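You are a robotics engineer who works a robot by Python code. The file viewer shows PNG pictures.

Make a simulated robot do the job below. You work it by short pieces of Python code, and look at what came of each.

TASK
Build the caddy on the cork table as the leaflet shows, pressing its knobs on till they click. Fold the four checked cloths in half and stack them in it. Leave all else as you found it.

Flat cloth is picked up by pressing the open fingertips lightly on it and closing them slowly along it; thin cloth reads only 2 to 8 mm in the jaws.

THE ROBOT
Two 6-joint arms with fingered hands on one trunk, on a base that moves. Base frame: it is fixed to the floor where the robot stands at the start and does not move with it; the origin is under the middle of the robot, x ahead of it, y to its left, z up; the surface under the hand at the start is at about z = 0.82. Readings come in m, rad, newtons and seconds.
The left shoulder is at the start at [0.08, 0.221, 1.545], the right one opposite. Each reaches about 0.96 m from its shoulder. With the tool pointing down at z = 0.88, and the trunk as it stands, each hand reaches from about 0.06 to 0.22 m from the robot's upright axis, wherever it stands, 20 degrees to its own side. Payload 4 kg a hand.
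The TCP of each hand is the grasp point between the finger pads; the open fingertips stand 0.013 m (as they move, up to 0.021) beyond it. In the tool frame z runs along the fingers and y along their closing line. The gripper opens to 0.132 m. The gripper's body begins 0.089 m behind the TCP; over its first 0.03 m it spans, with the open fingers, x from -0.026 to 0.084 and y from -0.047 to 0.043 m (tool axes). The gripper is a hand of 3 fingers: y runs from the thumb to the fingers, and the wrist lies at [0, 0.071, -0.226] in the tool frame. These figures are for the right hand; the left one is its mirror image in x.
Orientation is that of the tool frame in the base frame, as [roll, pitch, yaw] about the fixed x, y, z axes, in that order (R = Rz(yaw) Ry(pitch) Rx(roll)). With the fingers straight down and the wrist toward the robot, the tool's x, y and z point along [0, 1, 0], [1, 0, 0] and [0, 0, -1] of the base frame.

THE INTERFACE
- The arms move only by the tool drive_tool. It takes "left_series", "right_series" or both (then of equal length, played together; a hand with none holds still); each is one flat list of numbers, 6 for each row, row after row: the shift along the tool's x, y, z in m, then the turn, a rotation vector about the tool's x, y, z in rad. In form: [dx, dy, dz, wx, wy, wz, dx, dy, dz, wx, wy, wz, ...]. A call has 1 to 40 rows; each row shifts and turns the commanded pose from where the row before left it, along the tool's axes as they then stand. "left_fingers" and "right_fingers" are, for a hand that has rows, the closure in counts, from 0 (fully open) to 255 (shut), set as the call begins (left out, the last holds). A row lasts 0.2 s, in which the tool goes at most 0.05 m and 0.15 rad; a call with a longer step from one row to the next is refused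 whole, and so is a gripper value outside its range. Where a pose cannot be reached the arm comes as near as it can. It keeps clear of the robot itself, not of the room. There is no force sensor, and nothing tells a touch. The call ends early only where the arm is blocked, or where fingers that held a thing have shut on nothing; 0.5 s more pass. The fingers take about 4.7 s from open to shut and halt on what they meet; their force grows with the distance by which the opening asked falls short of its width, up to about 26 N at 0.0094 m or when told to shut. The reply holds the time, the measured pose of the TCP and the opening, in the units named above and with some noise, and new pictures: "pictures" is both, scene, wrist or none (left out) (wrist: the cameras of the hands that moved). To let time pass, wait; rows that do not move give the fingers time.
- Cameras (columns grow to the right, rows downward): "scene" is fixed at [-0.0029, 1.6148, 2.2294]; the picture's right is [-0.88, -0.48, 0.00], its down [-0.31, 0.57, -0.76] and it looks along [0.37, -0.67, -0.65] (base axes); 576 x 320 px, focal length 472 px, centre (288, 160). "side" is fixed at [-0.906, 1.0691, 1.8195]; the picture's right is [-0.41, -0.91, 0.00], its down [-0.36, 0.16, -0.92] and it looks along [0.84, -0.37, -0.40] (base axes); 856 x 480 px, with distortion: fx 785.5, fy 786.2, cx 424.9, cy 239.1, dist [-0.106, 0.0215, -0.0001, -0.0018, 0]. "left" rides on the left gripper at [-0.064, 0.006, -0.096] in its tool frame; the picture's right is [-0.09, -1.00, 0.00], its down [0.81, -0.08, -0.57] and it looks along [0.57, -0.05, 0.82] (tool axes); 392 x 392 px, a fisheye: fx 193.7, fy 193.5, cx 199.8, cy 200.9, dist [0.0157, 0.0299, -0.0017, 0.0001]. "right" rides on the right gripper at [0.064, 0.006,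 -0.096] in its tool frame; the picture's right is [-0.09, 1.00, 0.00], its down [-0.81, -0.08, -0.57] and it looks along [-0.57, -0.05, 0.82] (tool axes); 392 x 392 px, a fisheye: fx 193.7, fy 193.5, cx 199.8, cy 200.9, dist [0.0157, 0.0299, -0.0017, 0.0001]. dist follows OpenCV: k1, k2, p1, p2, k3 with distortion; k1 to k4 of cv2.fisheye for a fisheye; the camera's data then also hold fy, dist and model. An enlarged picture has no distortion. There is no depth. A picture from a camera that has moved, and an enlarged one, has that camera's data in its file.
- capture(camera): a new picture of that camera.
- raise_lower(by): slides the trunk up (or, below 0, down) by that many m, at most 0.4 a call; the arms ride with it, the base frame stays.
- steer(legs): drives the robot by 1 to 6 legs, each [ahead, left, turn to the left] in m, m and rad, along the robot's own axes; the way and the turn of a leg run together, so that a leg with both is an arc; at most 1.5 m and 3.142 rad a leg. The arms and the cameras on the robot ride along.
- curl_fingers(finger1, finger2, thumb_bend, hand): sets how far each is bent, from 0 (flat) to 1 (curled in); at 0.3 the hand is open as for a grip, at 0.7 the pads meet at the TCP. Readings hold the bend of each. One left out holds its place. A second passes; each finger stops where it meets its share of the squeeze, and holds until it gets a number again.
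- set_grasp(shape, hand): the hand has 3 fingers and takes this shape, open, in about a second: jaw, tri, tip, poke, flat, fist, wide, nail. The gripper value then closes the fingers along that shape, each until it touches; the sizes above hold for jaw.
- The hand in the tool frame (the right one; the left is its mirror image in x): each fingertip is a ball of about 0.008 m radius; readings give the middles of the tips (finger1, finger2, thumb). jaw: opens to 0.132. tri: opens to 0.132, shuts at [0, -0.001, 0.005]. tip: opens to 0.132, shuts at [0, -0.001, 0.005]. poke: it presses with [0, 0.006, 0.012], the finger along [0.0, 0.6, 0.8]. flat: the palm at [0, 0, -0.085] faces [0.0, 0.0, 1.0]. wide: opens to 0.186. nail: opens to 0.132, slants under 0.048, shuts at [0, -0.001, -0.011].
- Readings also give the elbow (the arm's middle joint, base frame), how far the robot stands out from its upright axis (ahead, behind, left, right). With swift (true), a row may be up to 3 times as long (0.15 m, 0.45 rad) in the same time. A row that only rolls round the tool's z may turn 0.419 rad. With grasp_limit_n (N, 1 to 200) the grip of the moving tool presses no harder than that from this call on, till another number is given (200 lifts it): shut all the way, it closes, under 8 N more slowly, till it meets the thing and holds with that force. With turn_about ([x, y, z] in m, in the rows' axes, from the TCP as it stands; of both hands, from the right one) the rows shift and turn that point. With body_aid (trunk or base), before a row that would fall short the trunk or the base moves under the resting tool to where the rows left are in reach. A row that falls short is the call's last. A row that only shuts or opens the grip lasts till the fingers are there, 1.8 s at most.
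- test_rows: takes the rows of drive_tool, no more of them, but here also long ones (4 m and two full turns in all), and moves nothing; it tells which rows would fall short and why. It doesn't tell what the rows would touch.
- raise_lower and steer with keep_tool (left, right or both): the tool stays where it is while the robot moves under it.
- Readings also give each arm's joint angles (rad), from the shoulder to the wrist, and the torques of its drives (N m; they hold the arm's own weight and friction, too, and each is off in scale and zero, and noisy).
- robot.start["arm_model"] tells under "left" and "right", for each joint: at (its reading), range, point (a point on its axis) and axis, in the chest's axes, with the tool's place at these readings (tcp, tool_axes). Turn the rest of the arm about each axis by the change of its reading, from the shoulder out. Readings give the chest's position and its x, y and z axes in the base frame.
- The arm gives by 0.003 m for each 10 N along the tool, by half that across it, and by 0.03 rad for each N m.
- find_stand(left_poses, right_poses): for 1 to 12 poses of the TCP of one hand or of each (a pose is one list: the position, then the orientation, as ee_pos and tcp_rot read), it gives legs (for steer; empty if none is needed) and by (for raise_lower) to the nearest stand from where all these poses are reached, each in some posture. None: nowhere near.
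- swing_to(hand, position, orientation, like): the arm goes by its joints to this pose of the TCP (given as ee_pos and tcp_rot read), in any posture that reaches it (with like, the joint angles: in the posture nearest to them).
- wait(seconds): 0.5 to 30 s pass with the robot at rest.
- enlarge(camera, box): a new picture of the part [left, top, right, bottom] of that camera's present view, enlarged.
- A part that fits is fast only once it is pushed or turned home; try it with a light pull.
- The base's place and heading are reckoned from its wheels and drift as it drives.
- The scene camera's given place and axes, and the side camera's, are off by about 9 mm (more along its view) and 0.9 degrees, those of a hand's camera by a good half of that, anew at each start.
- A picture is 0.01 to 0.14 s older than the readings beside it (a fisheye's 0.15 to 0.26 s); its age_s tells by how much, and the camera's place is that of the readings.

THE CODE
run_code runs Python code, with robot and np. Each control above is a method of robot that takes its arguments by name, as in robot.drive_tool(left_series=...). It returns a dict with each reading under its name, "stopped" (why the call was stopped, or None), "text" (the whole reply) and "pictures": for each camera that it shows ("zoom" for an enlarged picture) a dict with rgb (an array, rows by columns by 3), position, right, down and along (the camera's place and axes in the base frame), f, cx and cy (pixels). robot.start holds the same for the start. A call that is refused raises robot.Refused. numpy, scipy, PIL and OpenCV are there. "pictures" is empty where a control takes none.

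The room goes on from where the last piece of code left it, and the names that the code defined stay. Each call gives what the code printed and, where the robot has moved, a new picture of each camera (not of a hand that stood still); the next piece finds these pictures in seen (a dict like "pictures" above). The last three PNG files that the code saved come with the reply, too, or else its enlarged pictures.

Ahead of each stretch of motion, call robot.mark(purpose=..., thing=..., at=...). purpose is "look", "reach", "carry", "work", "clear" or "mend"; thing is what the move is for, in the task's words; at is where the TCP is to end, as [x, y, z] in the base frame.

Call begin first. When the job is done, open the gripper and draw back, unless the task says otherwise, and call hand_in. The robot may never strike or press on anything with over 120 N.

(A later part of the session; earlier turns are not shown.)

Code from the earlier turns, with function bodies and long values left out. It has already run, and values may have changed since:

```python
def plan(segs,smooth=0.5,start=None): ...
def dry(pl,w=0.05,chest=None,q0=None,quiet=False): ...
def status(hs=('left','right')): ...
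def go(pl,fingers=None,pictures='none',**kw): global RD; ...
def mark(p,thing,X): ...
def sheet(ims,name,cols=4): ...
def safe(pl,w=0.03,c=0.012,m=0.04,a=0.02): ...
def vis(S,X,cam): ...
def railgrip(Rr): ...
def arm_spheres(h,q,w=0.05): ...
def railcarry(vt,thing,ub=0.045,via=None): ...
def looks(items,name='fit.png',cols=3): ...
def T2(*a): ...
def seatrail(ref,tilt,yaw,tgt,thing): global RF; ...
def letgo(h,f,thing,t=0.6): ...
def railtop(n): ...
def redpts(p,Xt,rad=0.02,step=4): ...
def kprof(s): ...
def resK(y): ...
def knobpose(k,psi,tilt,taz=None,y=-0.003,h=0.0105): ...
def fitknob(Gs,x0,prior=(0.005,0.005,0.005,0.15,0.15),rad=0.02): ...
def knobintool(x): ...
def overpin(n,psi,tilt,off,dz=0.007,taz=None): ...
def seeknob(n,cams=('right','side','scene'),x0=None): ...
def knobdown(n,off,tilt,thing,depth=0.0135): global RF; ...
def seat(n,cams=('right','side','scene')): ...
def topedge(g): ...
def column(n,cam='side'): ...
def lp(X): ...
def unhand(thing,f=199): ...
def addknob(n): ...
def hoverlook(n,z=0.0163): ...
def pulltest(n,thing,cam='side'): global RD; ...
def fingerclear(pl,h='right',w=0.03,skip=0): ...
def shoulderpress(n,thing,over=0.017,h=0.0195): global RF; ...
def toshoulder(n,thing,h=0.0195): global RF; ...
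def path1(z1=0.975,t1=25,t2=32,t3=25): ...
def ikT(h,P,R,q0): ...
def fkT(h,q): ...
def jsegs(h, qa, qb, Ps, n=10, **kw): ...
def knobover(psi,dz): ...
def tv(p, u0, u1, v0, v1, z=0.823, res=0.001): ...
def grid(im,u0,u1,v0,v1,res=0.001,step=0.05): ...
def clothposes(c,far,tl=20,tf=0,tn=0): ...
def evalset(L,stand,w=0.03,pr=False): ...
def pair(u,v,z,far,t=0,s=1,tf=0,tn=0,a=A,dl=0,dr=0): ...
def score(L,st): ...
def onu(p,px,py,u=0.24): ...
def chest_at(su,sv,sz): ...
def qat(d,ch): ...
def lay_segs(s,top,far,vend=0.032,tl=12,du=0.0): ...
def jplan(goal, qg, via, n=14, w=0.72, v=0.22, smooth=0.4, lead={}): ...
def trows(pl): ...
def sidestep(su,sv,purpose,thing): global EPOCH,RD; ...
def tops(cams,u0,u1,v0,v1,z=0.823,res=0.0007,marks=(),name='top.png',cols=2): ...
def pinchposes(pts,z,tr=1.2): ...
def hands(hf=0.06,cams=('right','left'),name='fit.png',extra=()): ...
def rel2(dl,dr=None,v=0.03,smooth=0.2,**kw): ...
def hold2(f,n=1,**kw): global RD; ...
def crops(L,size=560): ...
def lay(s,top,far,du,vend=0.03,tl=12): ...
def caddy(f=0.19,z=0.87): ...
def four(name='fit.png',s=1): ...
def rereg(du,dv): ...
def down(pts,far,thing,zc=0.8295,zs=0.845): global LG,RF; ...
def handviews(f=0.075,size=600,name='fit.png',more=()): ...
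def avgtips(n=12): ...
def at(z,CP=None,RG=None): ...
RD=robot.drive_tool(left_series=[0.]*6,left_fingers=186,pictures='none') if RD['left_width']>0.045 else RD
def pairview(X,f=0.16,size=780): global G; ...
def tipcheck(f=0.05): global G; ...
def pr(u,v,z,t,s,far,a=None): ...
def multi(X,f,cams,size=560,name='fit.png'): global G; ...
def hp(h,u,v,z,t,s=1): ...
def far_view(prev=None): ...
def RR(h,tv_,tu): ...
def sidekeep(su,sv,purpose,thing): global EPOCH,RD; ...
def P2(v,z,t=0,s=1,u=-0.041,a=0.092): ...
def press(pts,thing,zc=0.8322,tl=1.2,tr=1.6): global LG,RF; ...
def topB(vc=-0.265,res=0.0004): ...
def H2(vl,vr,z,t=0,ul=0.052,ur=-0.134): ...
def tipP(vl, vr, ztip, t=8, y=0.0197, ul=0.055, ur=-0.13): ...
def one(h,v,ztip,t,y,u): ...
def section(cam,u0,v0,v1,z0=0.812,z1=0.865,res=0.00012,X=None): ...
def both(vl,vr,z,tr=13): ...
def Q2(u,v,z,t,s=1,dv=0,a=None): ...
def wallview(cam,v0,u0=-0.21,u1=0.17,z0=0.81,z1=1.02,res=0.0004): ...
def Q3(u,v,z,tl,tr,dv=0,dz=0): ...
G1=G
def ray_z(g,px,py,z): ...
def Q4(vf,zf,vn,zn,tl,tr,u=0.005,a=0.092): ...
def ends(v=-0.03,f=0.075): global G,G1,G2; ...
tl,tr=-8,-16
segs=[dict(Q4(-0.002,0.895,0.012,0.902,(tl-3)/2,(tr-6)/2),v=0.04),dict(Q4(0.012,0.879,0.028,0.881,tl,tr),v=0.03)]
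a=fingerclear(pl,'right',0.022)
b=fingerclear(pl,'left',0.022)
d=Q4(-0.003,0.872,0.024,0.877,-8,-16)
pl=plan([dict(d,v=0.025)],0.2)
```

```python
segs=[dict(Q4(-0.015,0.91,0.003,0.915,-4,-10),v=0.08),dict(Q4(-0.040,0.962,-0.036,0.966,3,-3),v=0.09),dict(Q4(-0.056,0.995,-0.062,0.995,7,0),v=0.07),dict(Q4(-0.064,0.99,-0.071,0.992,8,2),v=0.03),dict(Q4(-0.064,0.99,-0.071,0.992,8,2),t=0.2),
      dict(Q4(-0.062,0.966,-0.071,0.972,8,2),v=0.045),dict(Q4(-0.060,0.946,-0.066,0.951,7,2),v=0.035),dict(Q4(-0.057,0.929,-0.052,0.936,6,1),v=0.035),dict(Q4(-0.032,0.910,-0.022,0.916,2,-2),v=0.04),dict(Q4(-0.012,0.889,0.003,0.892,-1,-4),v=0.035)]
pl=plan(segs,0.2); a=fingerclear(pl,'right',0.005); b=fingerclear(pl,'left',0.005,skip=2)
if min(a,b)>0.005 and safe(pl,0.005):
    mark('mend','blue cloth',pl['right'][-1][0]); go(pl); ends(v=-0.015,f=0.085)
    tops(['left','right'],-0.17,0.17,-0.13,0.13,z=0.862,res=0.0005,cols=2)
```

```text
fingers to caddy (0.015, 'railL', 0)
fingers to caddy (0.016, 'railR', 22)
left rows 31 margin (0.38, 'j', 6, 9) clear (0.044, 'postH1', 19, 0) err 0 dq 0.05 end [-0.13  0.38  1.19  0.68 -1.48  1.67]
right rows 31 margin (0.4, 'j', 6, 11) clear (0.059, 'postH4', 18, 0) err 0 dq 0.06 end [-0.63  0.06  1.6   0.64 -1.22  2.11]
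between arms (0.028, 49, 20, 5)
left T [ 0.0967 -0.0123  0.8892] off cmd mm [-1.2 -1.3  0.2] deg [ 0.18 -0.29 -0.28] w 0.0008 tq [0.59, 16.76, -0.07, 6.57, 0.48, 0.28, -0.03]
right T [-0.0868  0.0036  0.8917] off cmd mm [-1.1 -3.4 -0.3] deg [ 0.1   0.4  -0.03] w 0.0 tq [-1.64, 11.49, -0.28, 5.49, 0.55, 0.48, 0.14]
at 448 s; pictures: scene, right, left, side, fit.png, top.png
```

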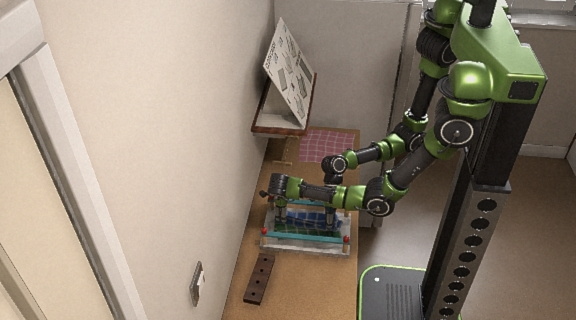

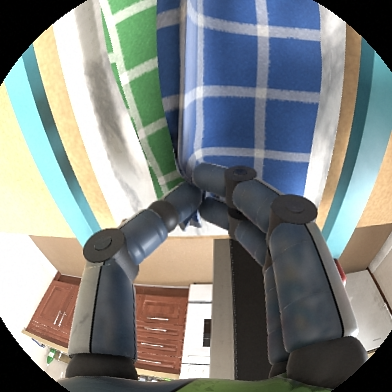

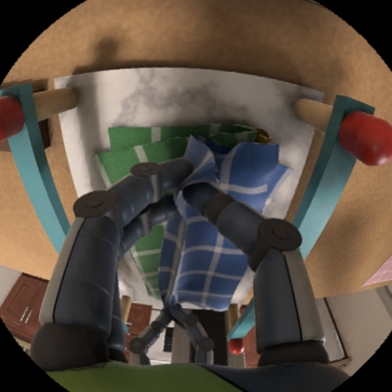

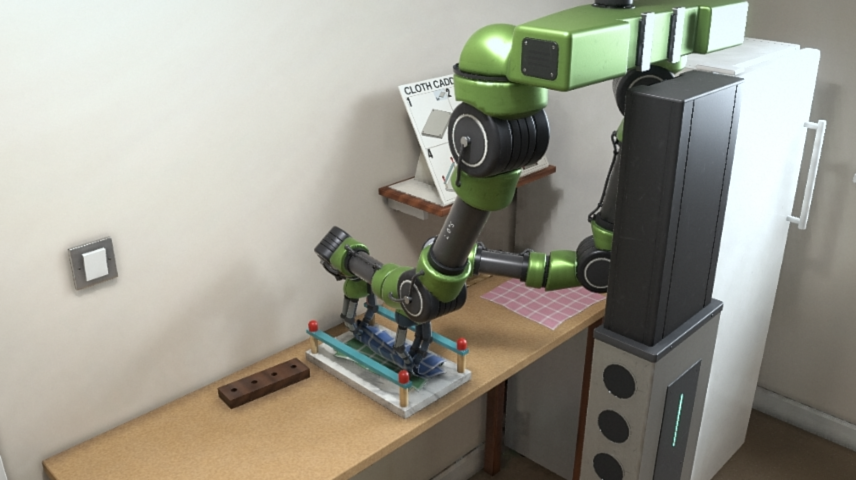

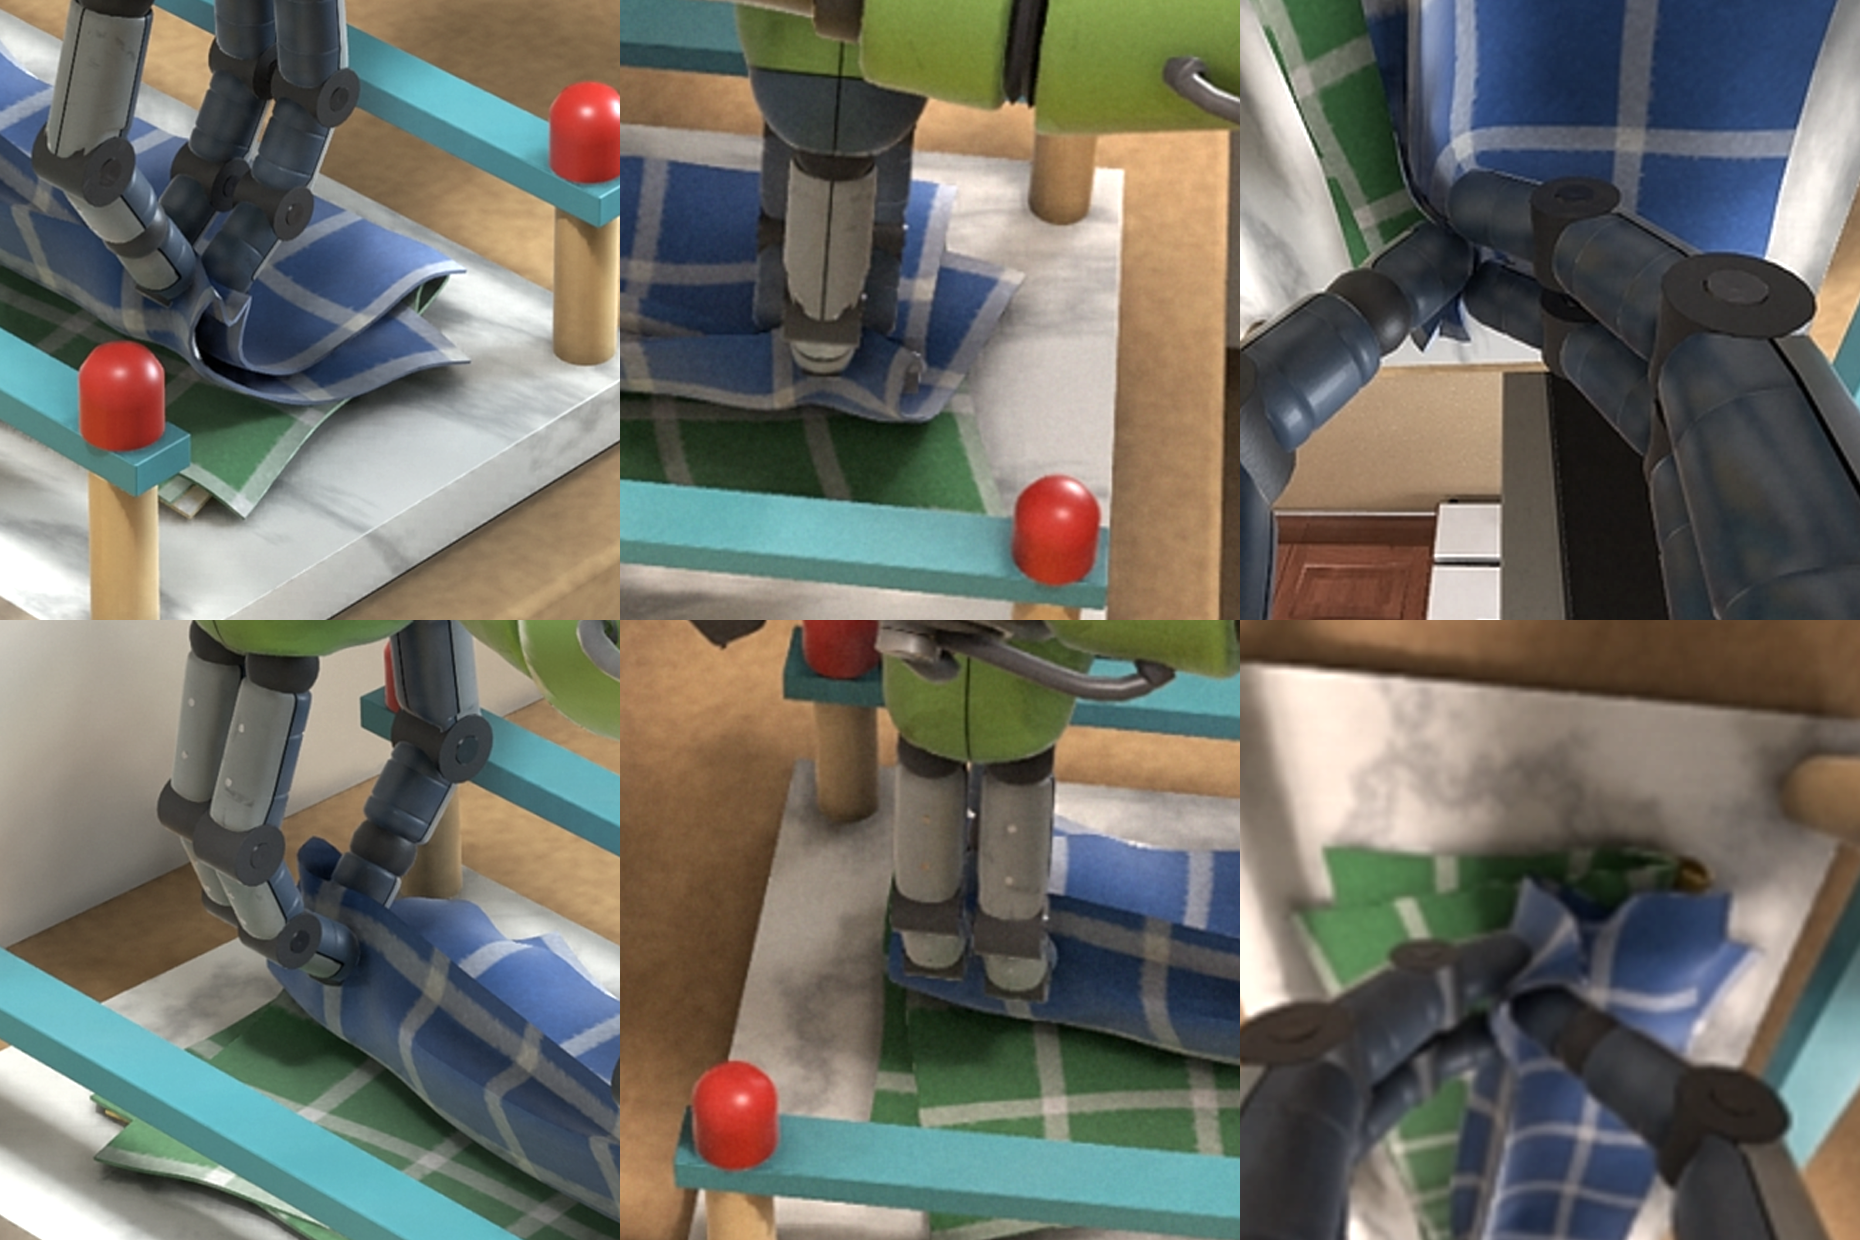

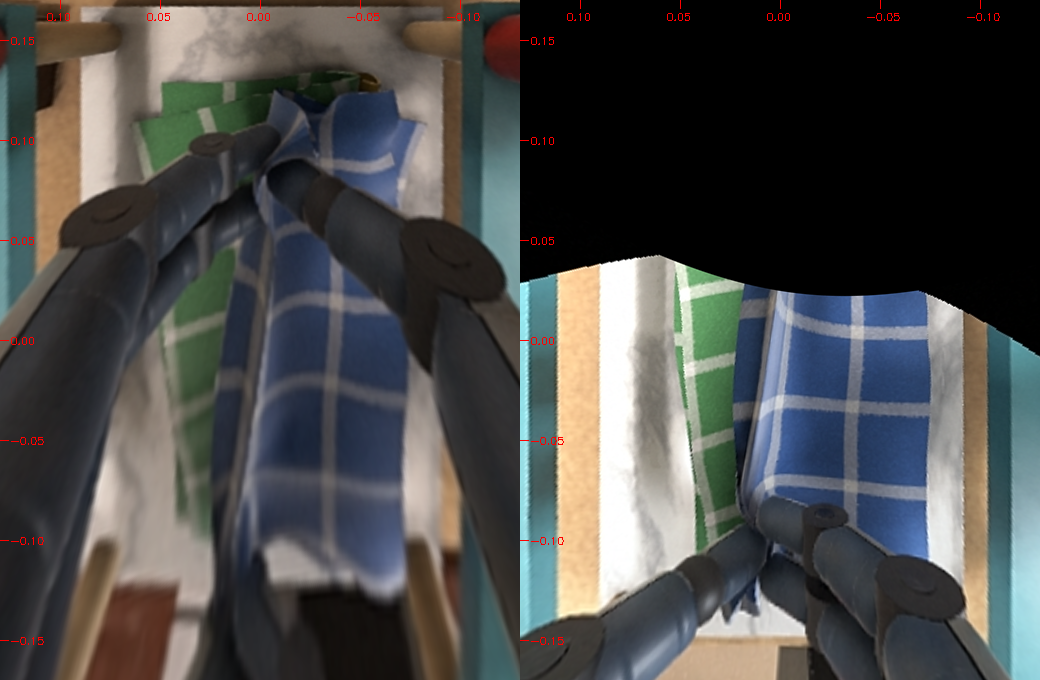

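```python
status(['left','right']); print(RD['time'])
G=G1; print('near bottom',T2(('side',470,361),('scene',1026,275)),'near top',T2(('side',466,271),('scene',957,186)))
segs=[dict(Q4(-0.004,0.882,0.008,0.885,-3,-6),v=0.025)]
pl=plan(segs,0.2); fingerclear(pl,'right',0.026); fingerclear(pl,'left',0.026); dry(pl,0.005)
p2=plan([dict(Q4(0.006,0.882,0.017,0.885,-5,-8),t=0.8),dict(Q4(0.022,0.886,0.027,0.892,-8,-11),v=0.03)],0.2,start={h:pl[h][-1] for h in pl}); fingerclear(p2,'right',0.026); fingerclear(p2,'left',0.026); dry(p2,0.026)
```

```text
left T [ 0.0967 -0.0123  0.8892] off cmd mm [-1.2 -1.3  0.2] deg [ 0.18 -0.29 -0.28] w 0.0008 tq [0.59, 16.76, -0.07, 6.57, 0.48, 0.28, -0.03]
right T [-0.0868  0.0036  0.8917] off cmd mm [-1.1 -3.4 -0.3] deg [ 0.1   0.4  -0.03] w 0.0 tq [-1.64, 11.49, -0.28, 5.49, 0.55, 0.48, 0.14]
448.3
near bottom (array([-0.1414, -0.0515,  0.8533]), [0.0001, 0.0001]) near top (array([-0.1203, -0.0727,  0.8638]), [0.0002, 0.0002])
fingers to caddy (0.02, 'railL', 4)
fingers to caddy (0.016, 'railR', 3)
left rows 4 margin (0.53, 'j', 6, 0) clear (0.053, 'wall', 22, 0) err 0 dq 0.01 end [-0.13  0.38  1.17  0.64 -1.47  1.66]
right rows 4 margin (0.78, 'j', 6, 0) clear (0.069, 'postH4', 18, 4) err 0 dq 0.01 end [-0.63  0.06  1.57  0.68 -1.19  2.08]
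between arms (0.034, 49, 20, 0)
fingers to caddy (0.008, 'railL', 8)
fingers to caddy (0.013, 'railL', 8)
left rows 8 margin (0.5, 'j', 6, 7) clear (0.053, 'wall', 22, 0) err 0 dq 0.02 end [-0.12  0.37  1.2   0.56 -1.51  1.68]
right rows 8 margin (0.82, 'j', 6, 0) clear (0.069, 'postH3', 19, 3) err 0 dq 0.02 end [-0.63  0.06  1.56  0.77 -1.14  2.04]
between arms (0.034, 49, 20, 7)
at 448 s; pictures: none, as the robot has not moved
```

```python
pl=plan([dict(Q4(-0.005,0.882,0.014,0.884,-2,-5),v=0.025)],0.2); a=fingerclear(pl,'right',0.026); b=fingerclear(pl,'left',0.026)
if min(a,b)>0.005 and safe(pl,0.005):
    mark('carry','blue cloth',pl['right'][-1][0]); go(pl); ends(v=-0.015,f=0.085)
    tops(['left','right'],-0.17,0.17,-0.13,0.13,z=0.862,res=0.0005,cols=2)
```

```text
fingers to caddy (0.013, 'railL', 4)
fingers to caddy (0.017, 'railR', 0)
left rows 4 margin (0.53, 'j', 6, 0) clear (0.053, 'wall', 22, 0) err 0 dq 0.01 end [-0.12  0.38  1.17  0.66 -1.47  1.66]
right rows 4 margin (0.78, 'j', 6, 0) clear (0.066, 'postH3', 19, 4) err 0 dq 0.01 end [-0.65  0.08  1.55  0.66 -1.18  2.1 ]
between arms (0.034, 49, 20, 0)
left T [ 0.0973 -0.0052  0.8819] off cmd mm [-0.6 -1.2 -0.1] deg [ 0.1  -0.11 -0.34] w 0.0008 tq [0.35, 15.95, -0.29, 6.99, 0.4, 0.19, 0.11]
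right T [-0.0866  0.0148  0.8838] off cmd mm [-0.9 -3.2 -0.2] deg [ 0.02  0.11 -0.15] w 0.0 tq [-2.06, 10.39, -0.33, 5.89, 0.57, 0.36, 0.26]
at 450 s; pictures: scene, right, left, side, fit.png, top.png
```

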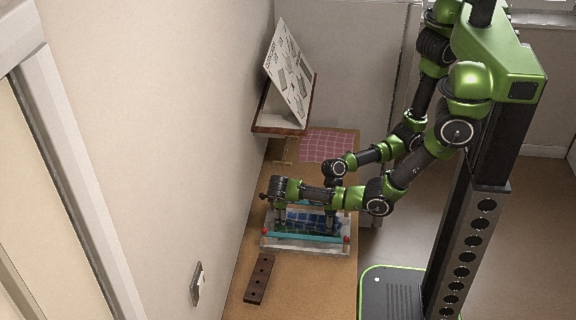

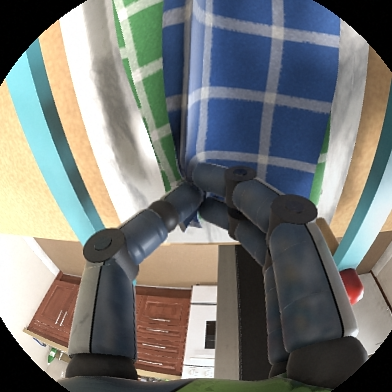

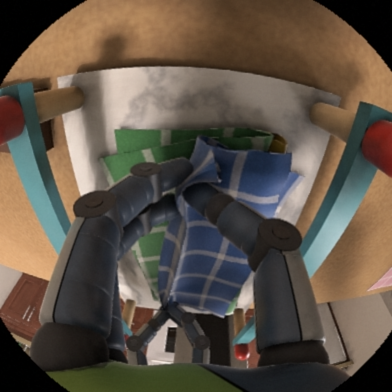

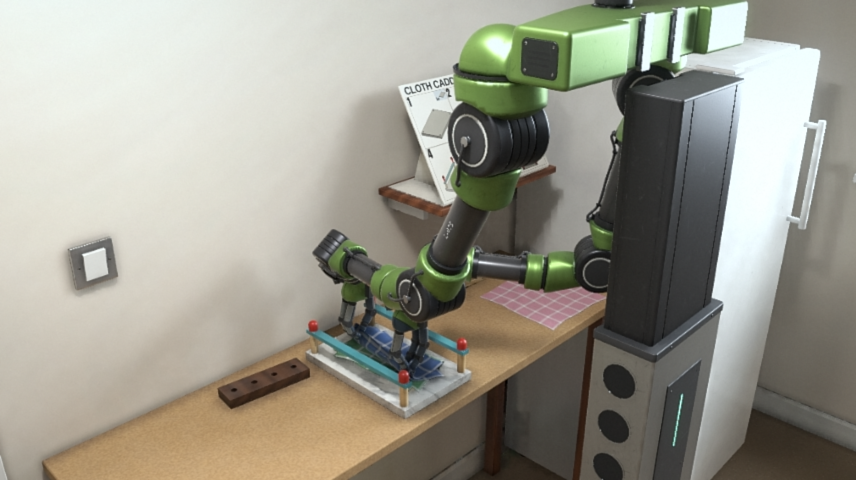

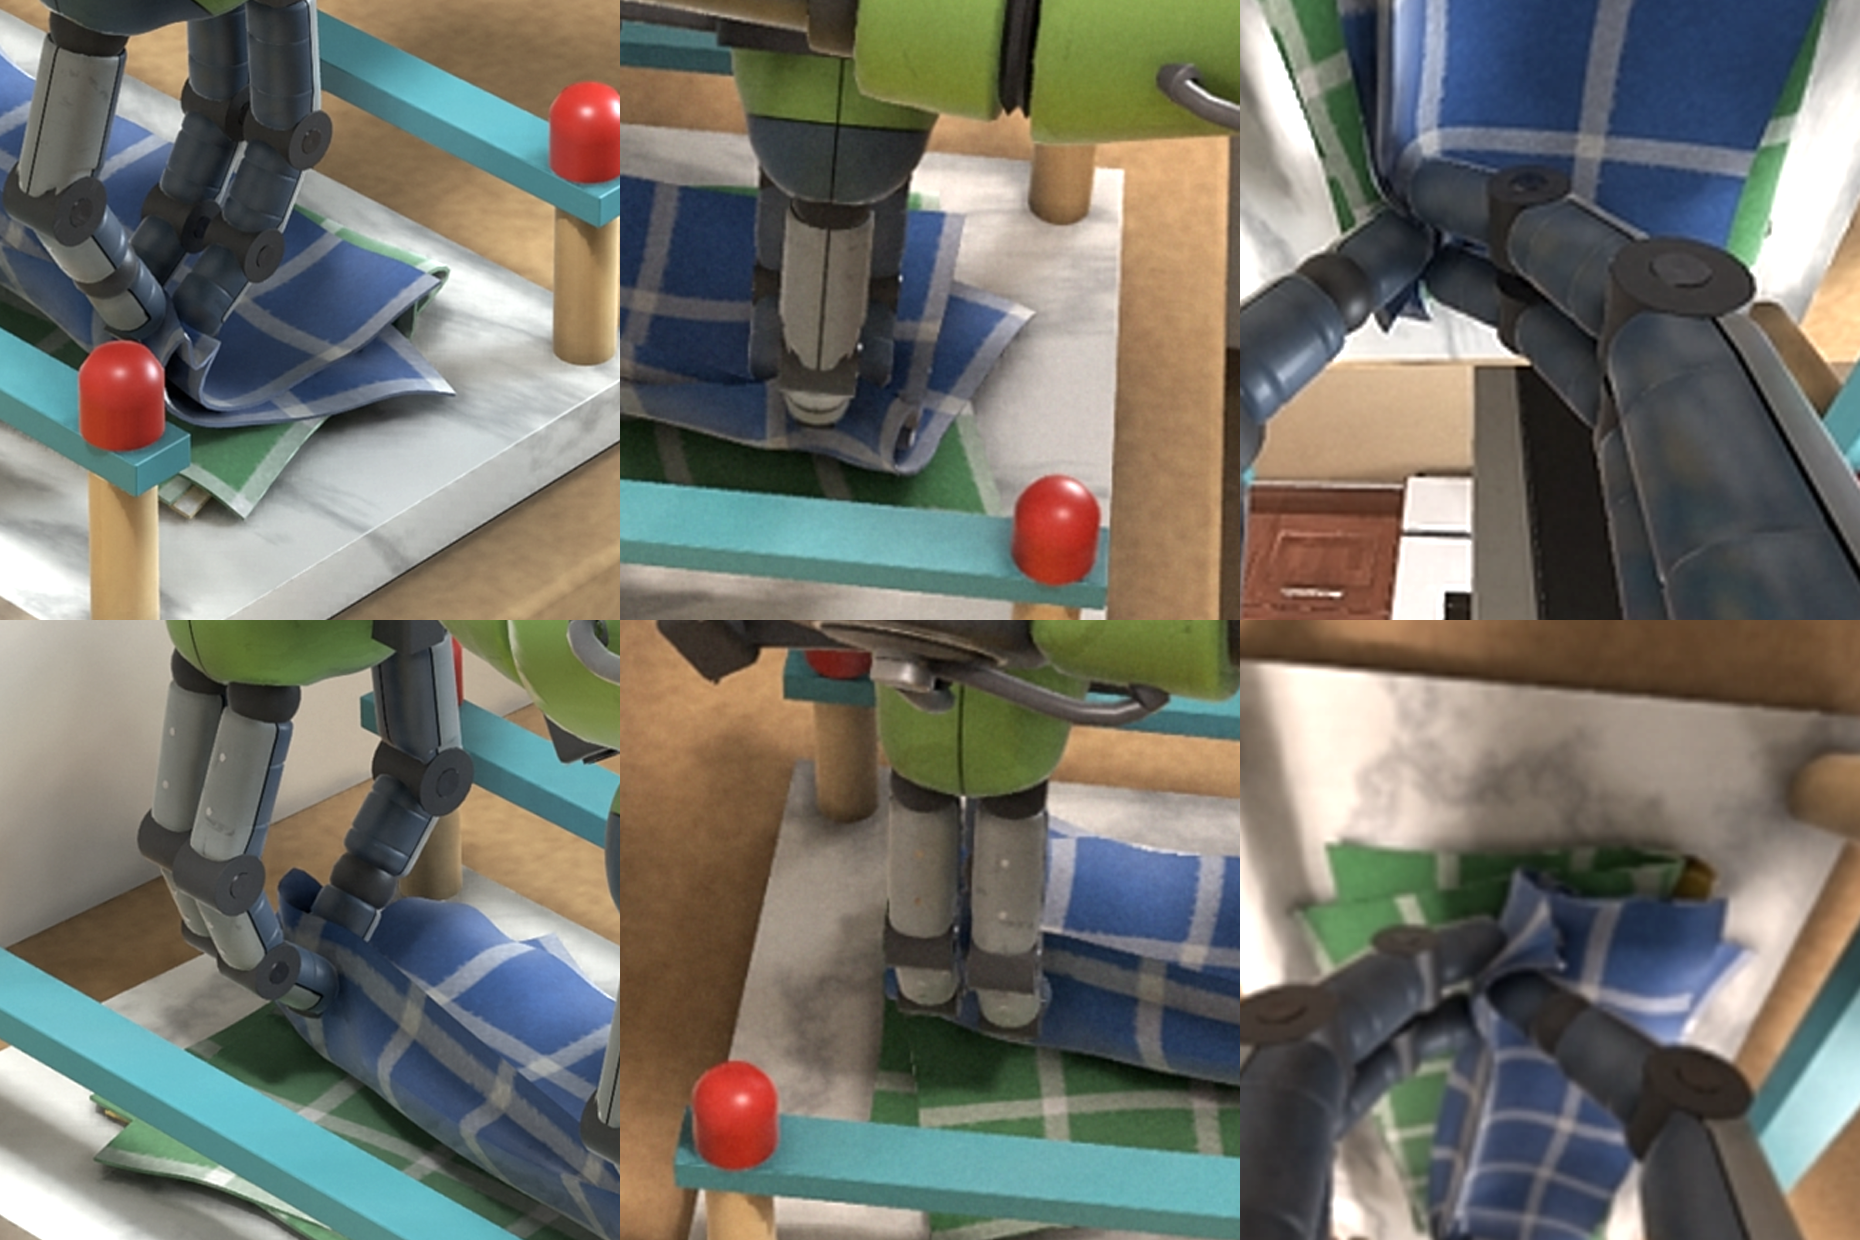

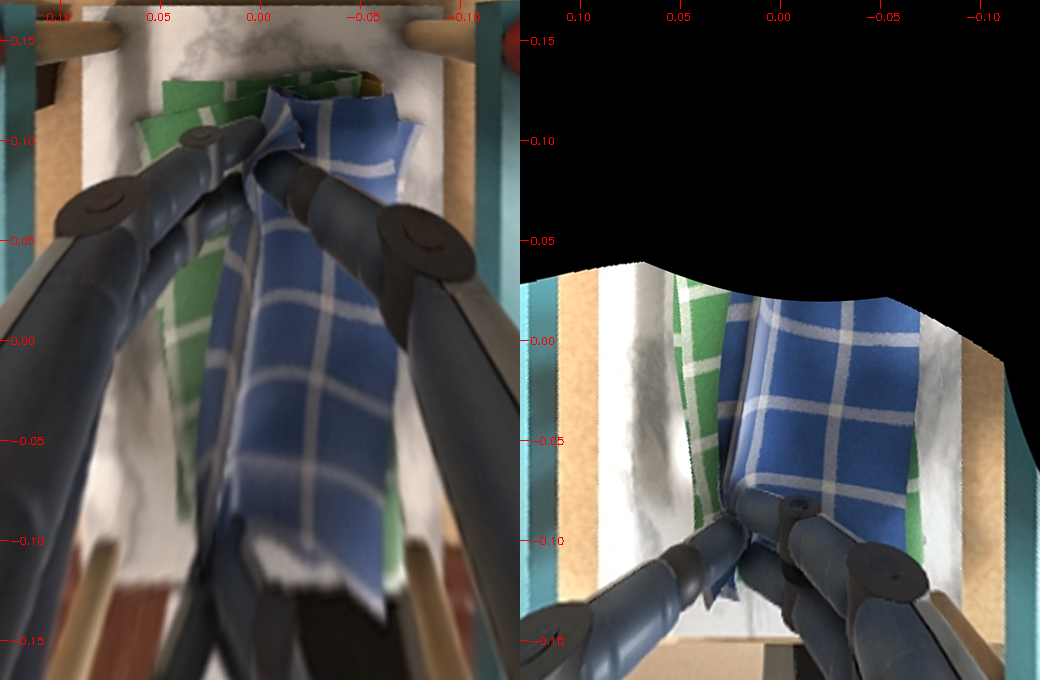

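```python
p2=plan([dict(Q4(0.007,0.882,0.021,0.884,-6,-11),t=0.9),dict(Q4(0.025,0.884,0.029,0.888,-11,-16),v=0.03)],0.2); a=fingerclear(p2,'right',0.024); b=fingerclear(p2,'left',0.024)
if min(a,b)>0.005 and safe(p2,0.024):
    mark('clear','blue cloth',p2['right'][-1][0]); go(p2,fingers={'left':208,'right':210}); ends(v=0.0,f=0.085)
    tops(['left','right'],-0.17,0.17,-0.13,0.13,z=0.862,res=0.0005,cols=2)
```

```text
fingers to caddy (0.008, 'railL', 8)
fingers to caddy (0.012, 'railL', 9)
left rows 9 margin (0.5, 'j', 6, 8) clear (0.053, 'wall', 22, 0) err 0 dq 0.03 end [-0.14  0.38  1.2   0.5  -1.51  1.69]
right rows 9 margin (0.82, 'j', 6, 0) clear (0.066, 'postH3', 19, 0) err 0 dq 0.03 end [-0.6   0.04  1.55  0.88 -1.1   1.94]
between arms (0.034, 49, 24, 0)
left T [0.0969 0.0245 0.8842] off cmd mm [-1.  -1.5  0.2] deg [-0.02 -0.29 -0.28] w 0.024 tq [0.77, 15.24, -0.75, 6.52, 0.31, -0.11, 0.04]
right T [-0.087   0.0296  0.8878] off cmd mm [-1.3 -3.4 -0.2] deg [-0.1   0.11 -0.03] w 0.024 tq [-0.9, 10.49, -0.35, 6.0, 0.53, 0.6, 0.07]
at 452 s; pictures: scene, right, left, side, fit.png, top.png
```

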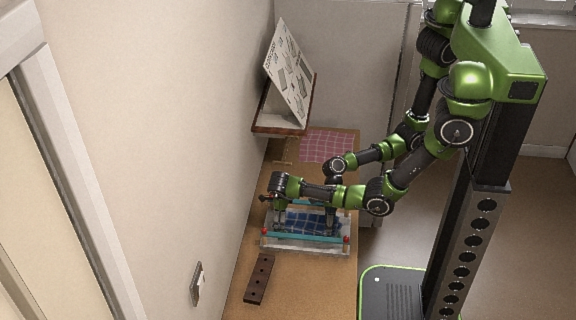

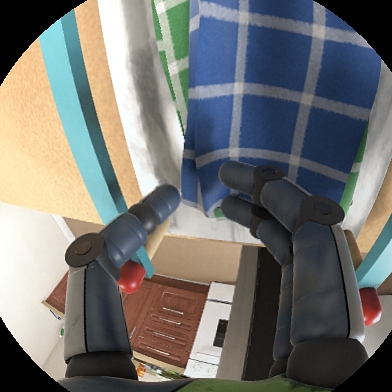

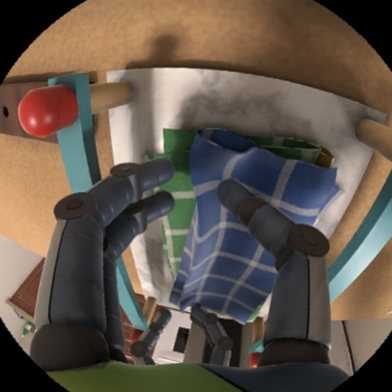

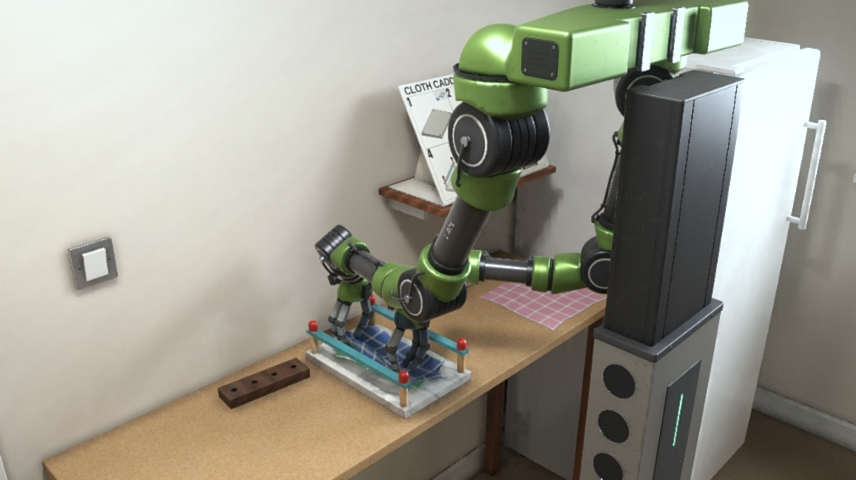

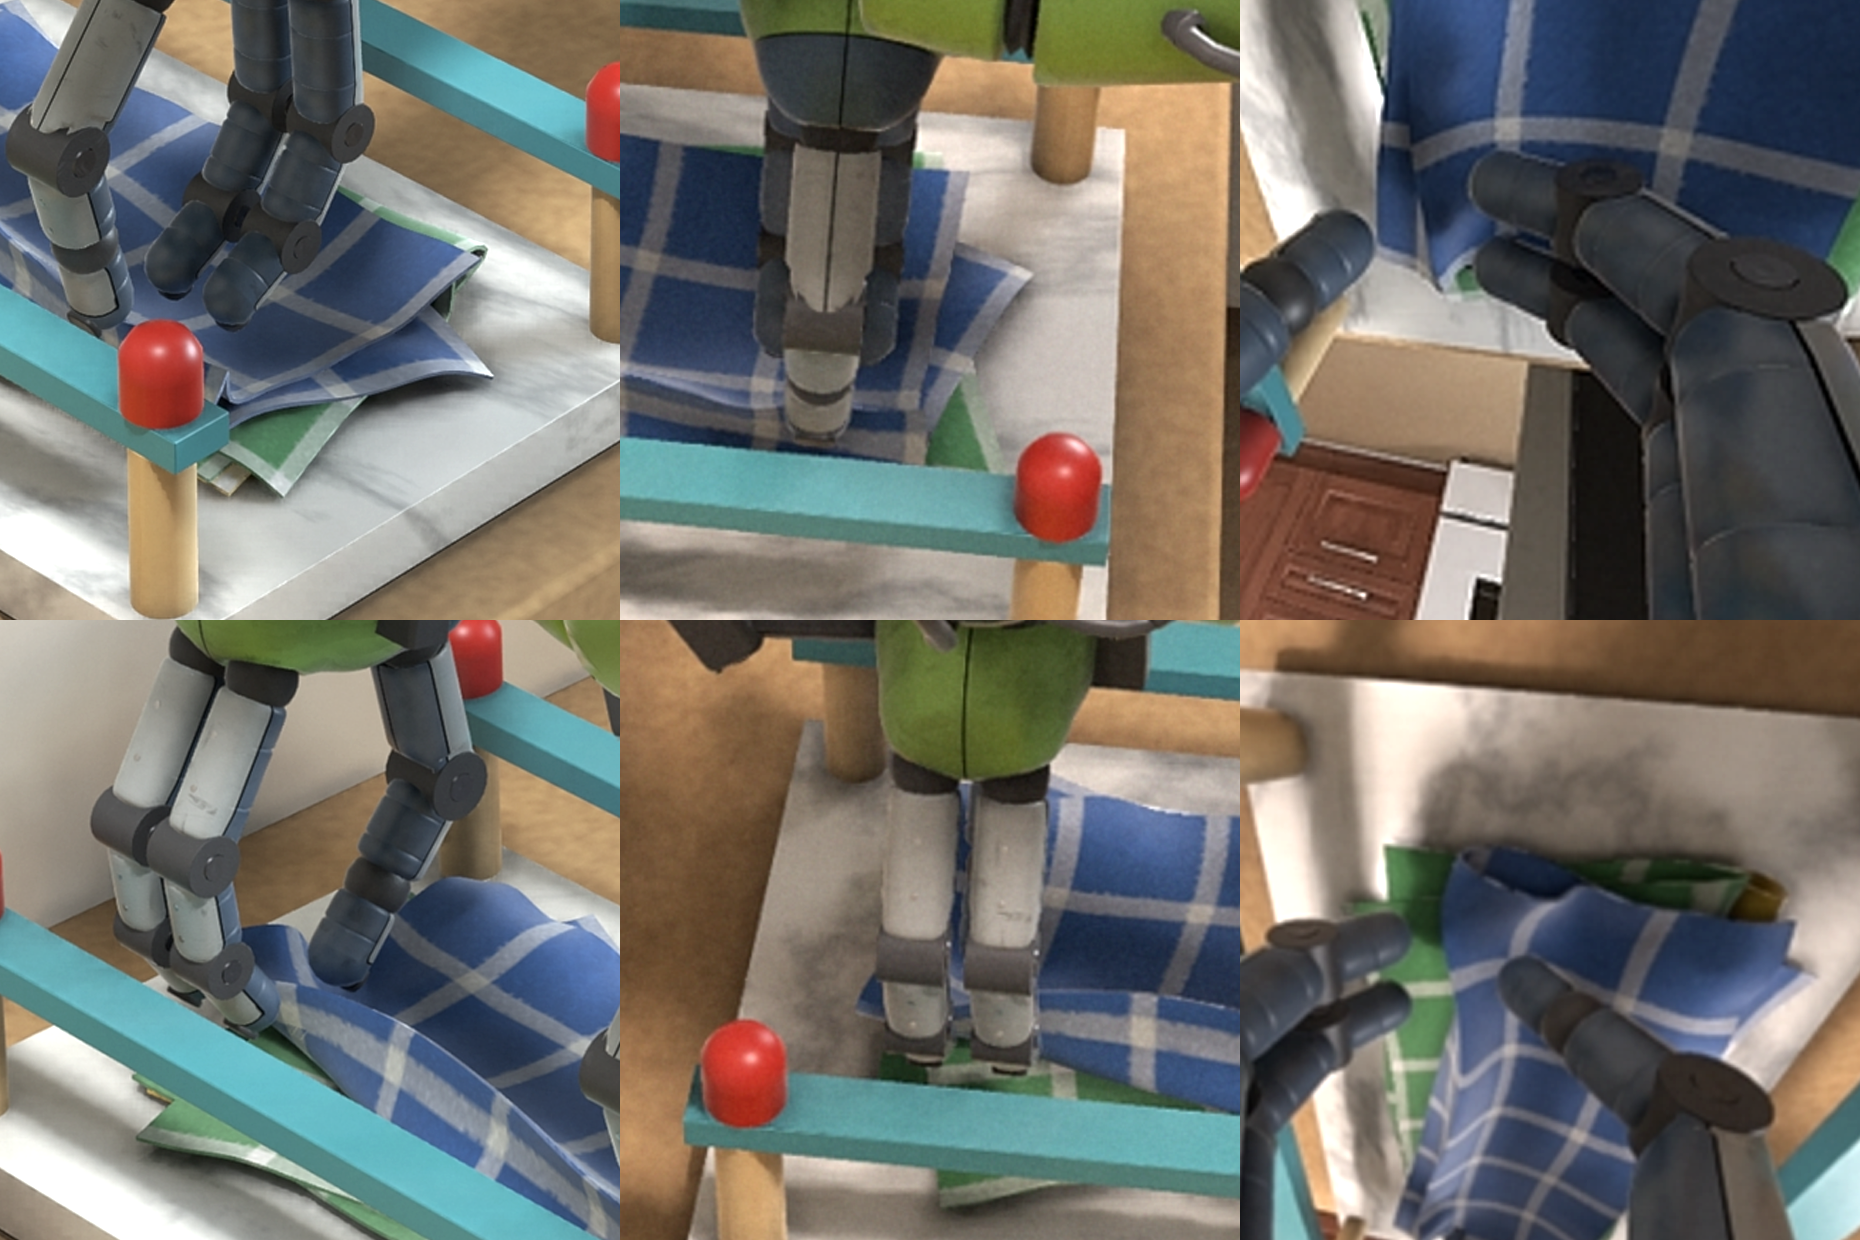

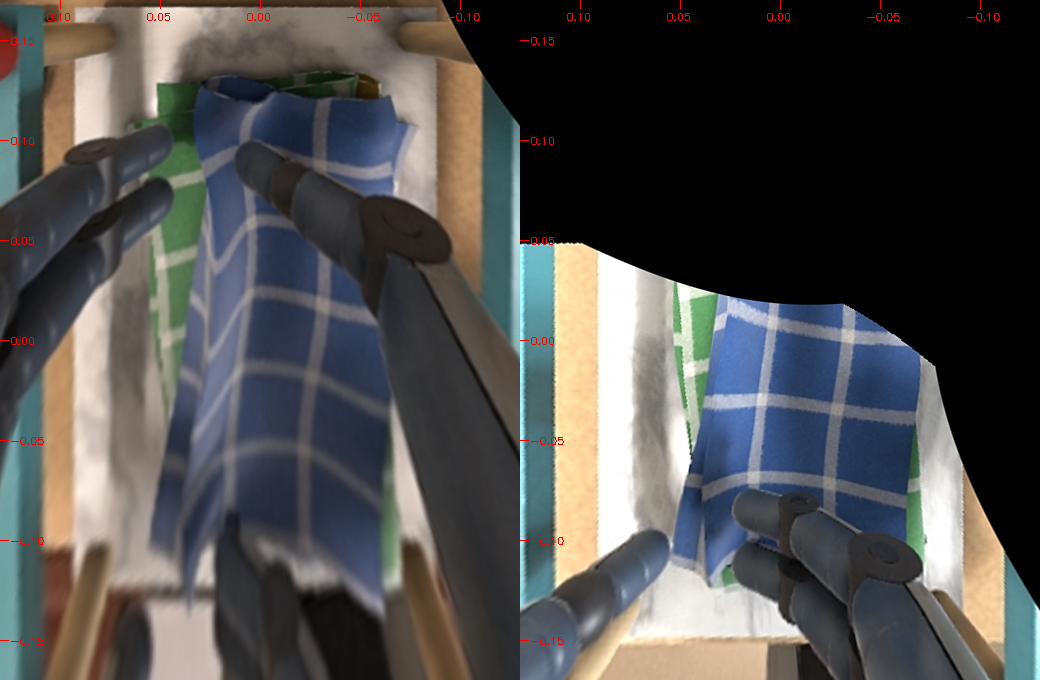

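```python
segs=[dict(Q4(0.026,0.905,0.029,0.908,-9,-14),v=0.06),dict(Q4(0.012,0.94,0.012,0.94,-3,-8),v=0.12),dict(Q4(-0.035,0.965,-0.035,0.965,3,-2,u=-0.015),v=0.16)]
pl=plan(segs,0.3); a=fingerclear(pl,'right',0.026); b=fingerclear(pl,'left',0.026)
if min(a,b)>0.004 and safe(pl,0.03):
    mark('clear','blue cloth',pl['right'][-1][0]); go(pl)
    tops(['left','right'],-0.17,0.17,-0.13,0.13,z=0.865,res=0.0005,cols=2); caddy(0.17)
```

```text
fingers to caddy (0.007, 'railL', 0)
fingers to caddy (0.011, 'railL', 0)
left rows 7 margin (0.37, 'j', 6, 5) clear (0.053, 'wall', 22, 0) err 0 dq 0.06 end [-0.15  0.32  1.47  0.74 -1.63  1.84]
right rows 7 margin (0.55, 'j', 6, 7) clear (0.069, 'postH4', 18, 0) err 0 dq 0.08 end [-0.6  -0.01  1.9   0.59 -1.45  2.23]
between arms (0.027, 50, 20, 4)
left T [ 0.0768 -0.0355  0.9652] off cmd mm [-1.1 -1.5  0.2] deg [ 0.39 -0.   -0.23] w 0.024 tq [0.68, 15.36, -0.29, 6.23, 0.65, 0.06, 0.16]
right T [-0.1071 -0.0347  0.9649] off cmd mm [-1.4 -3.7 -0.1] deg [ 0.33  0.11 -0.03] w 0.024 tq [-1.55, 10.28, -0.38, 6.02, 0.21, 0.51, 0.16]
at 454 s; pictures: scene, right, left, side, top.png, fit.png
```

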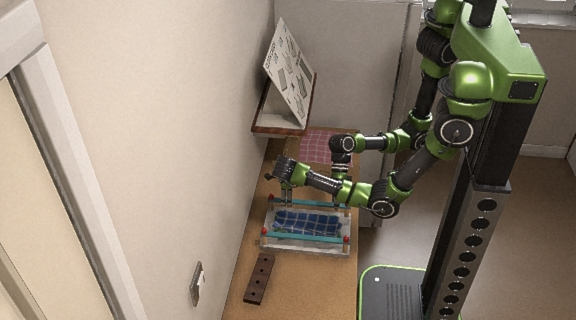

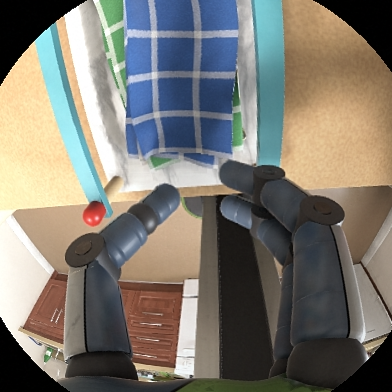

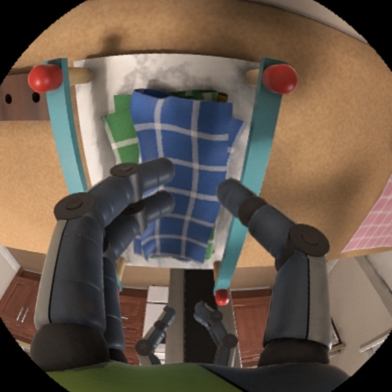

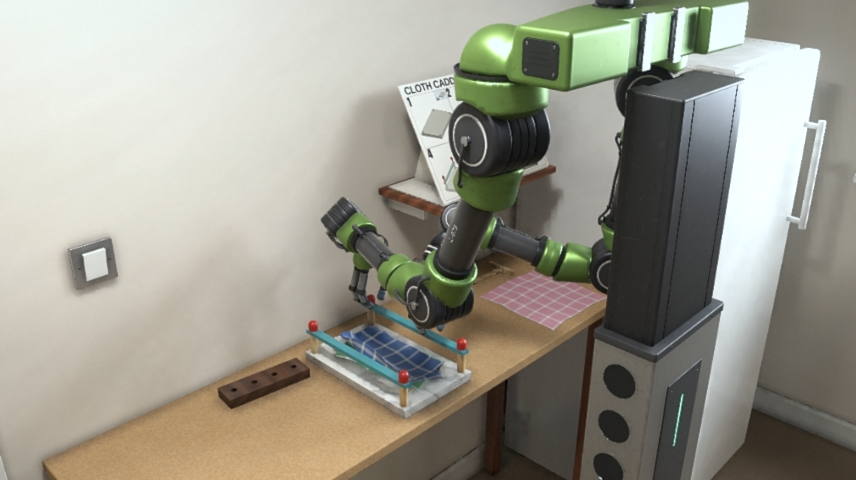

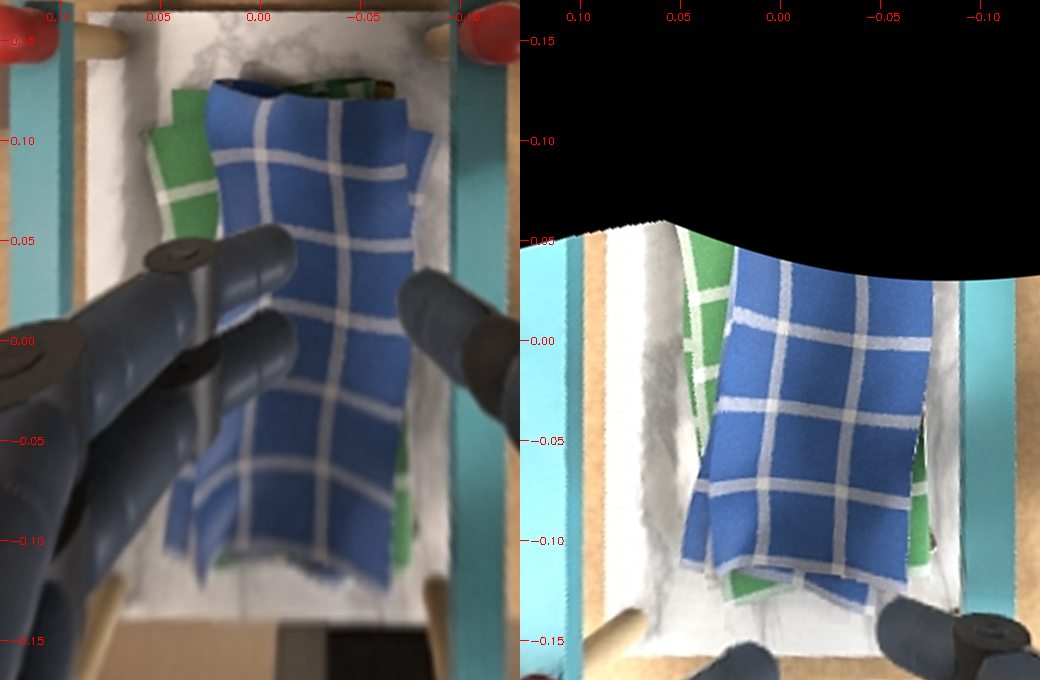

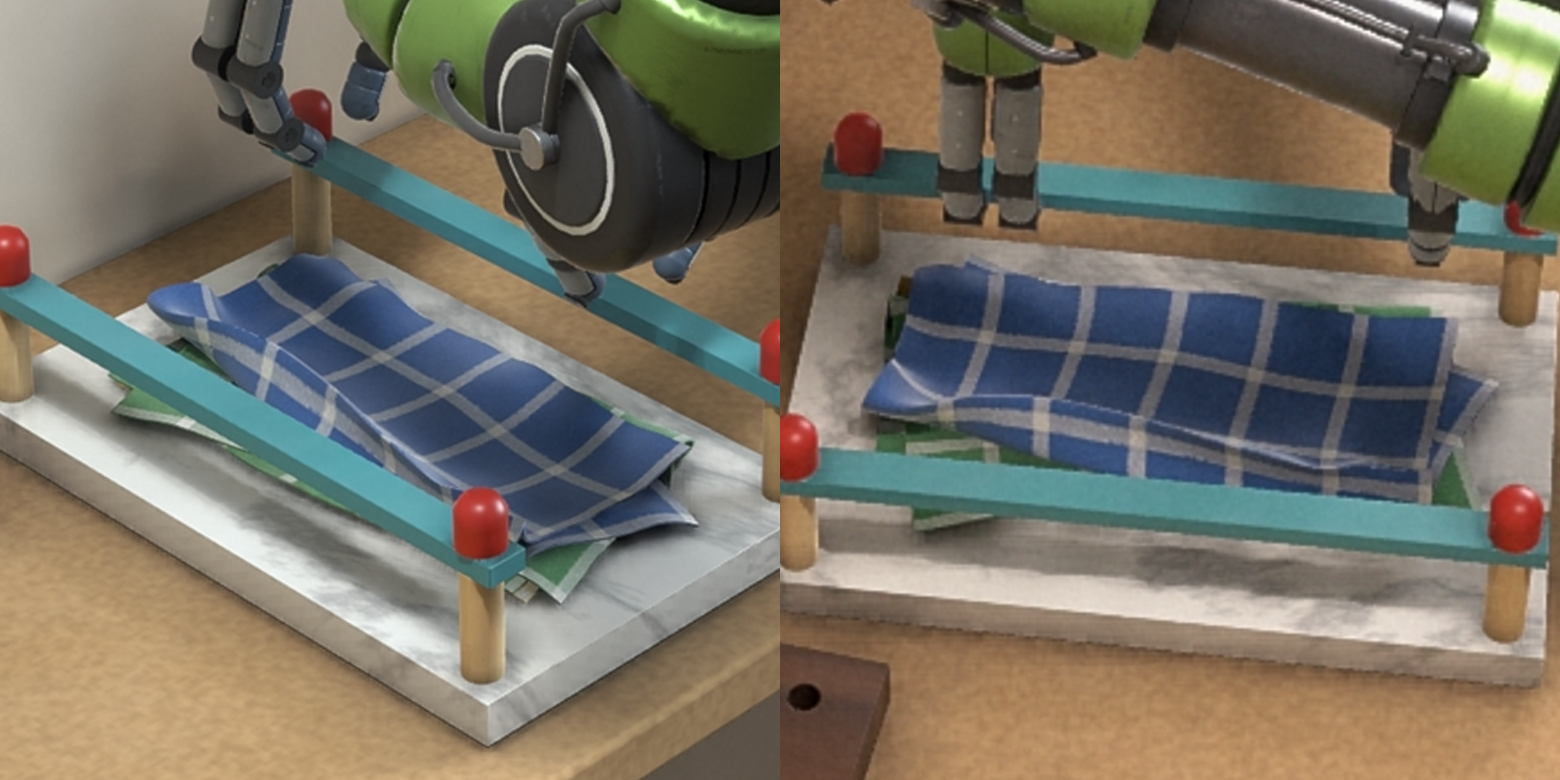

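```python
G=multi([-0.12,-0.01,0.86],0.075,['side','scene','right'],size=620); A1=[G[c]['rgb'] for c in G]; G1=G
G=multi([0.11,-0.025,0.865],0.075,['side','scene','left'],size=620); A2=[G[c]['rgb'] for c in G]; G2=G
sheet([np.clip(a.astype(float)*1.15,0,255).astype(np.uint8) for a in A1+A2],'fit.png',3)
```

```text
at 454 s; pictures: fit.png
```

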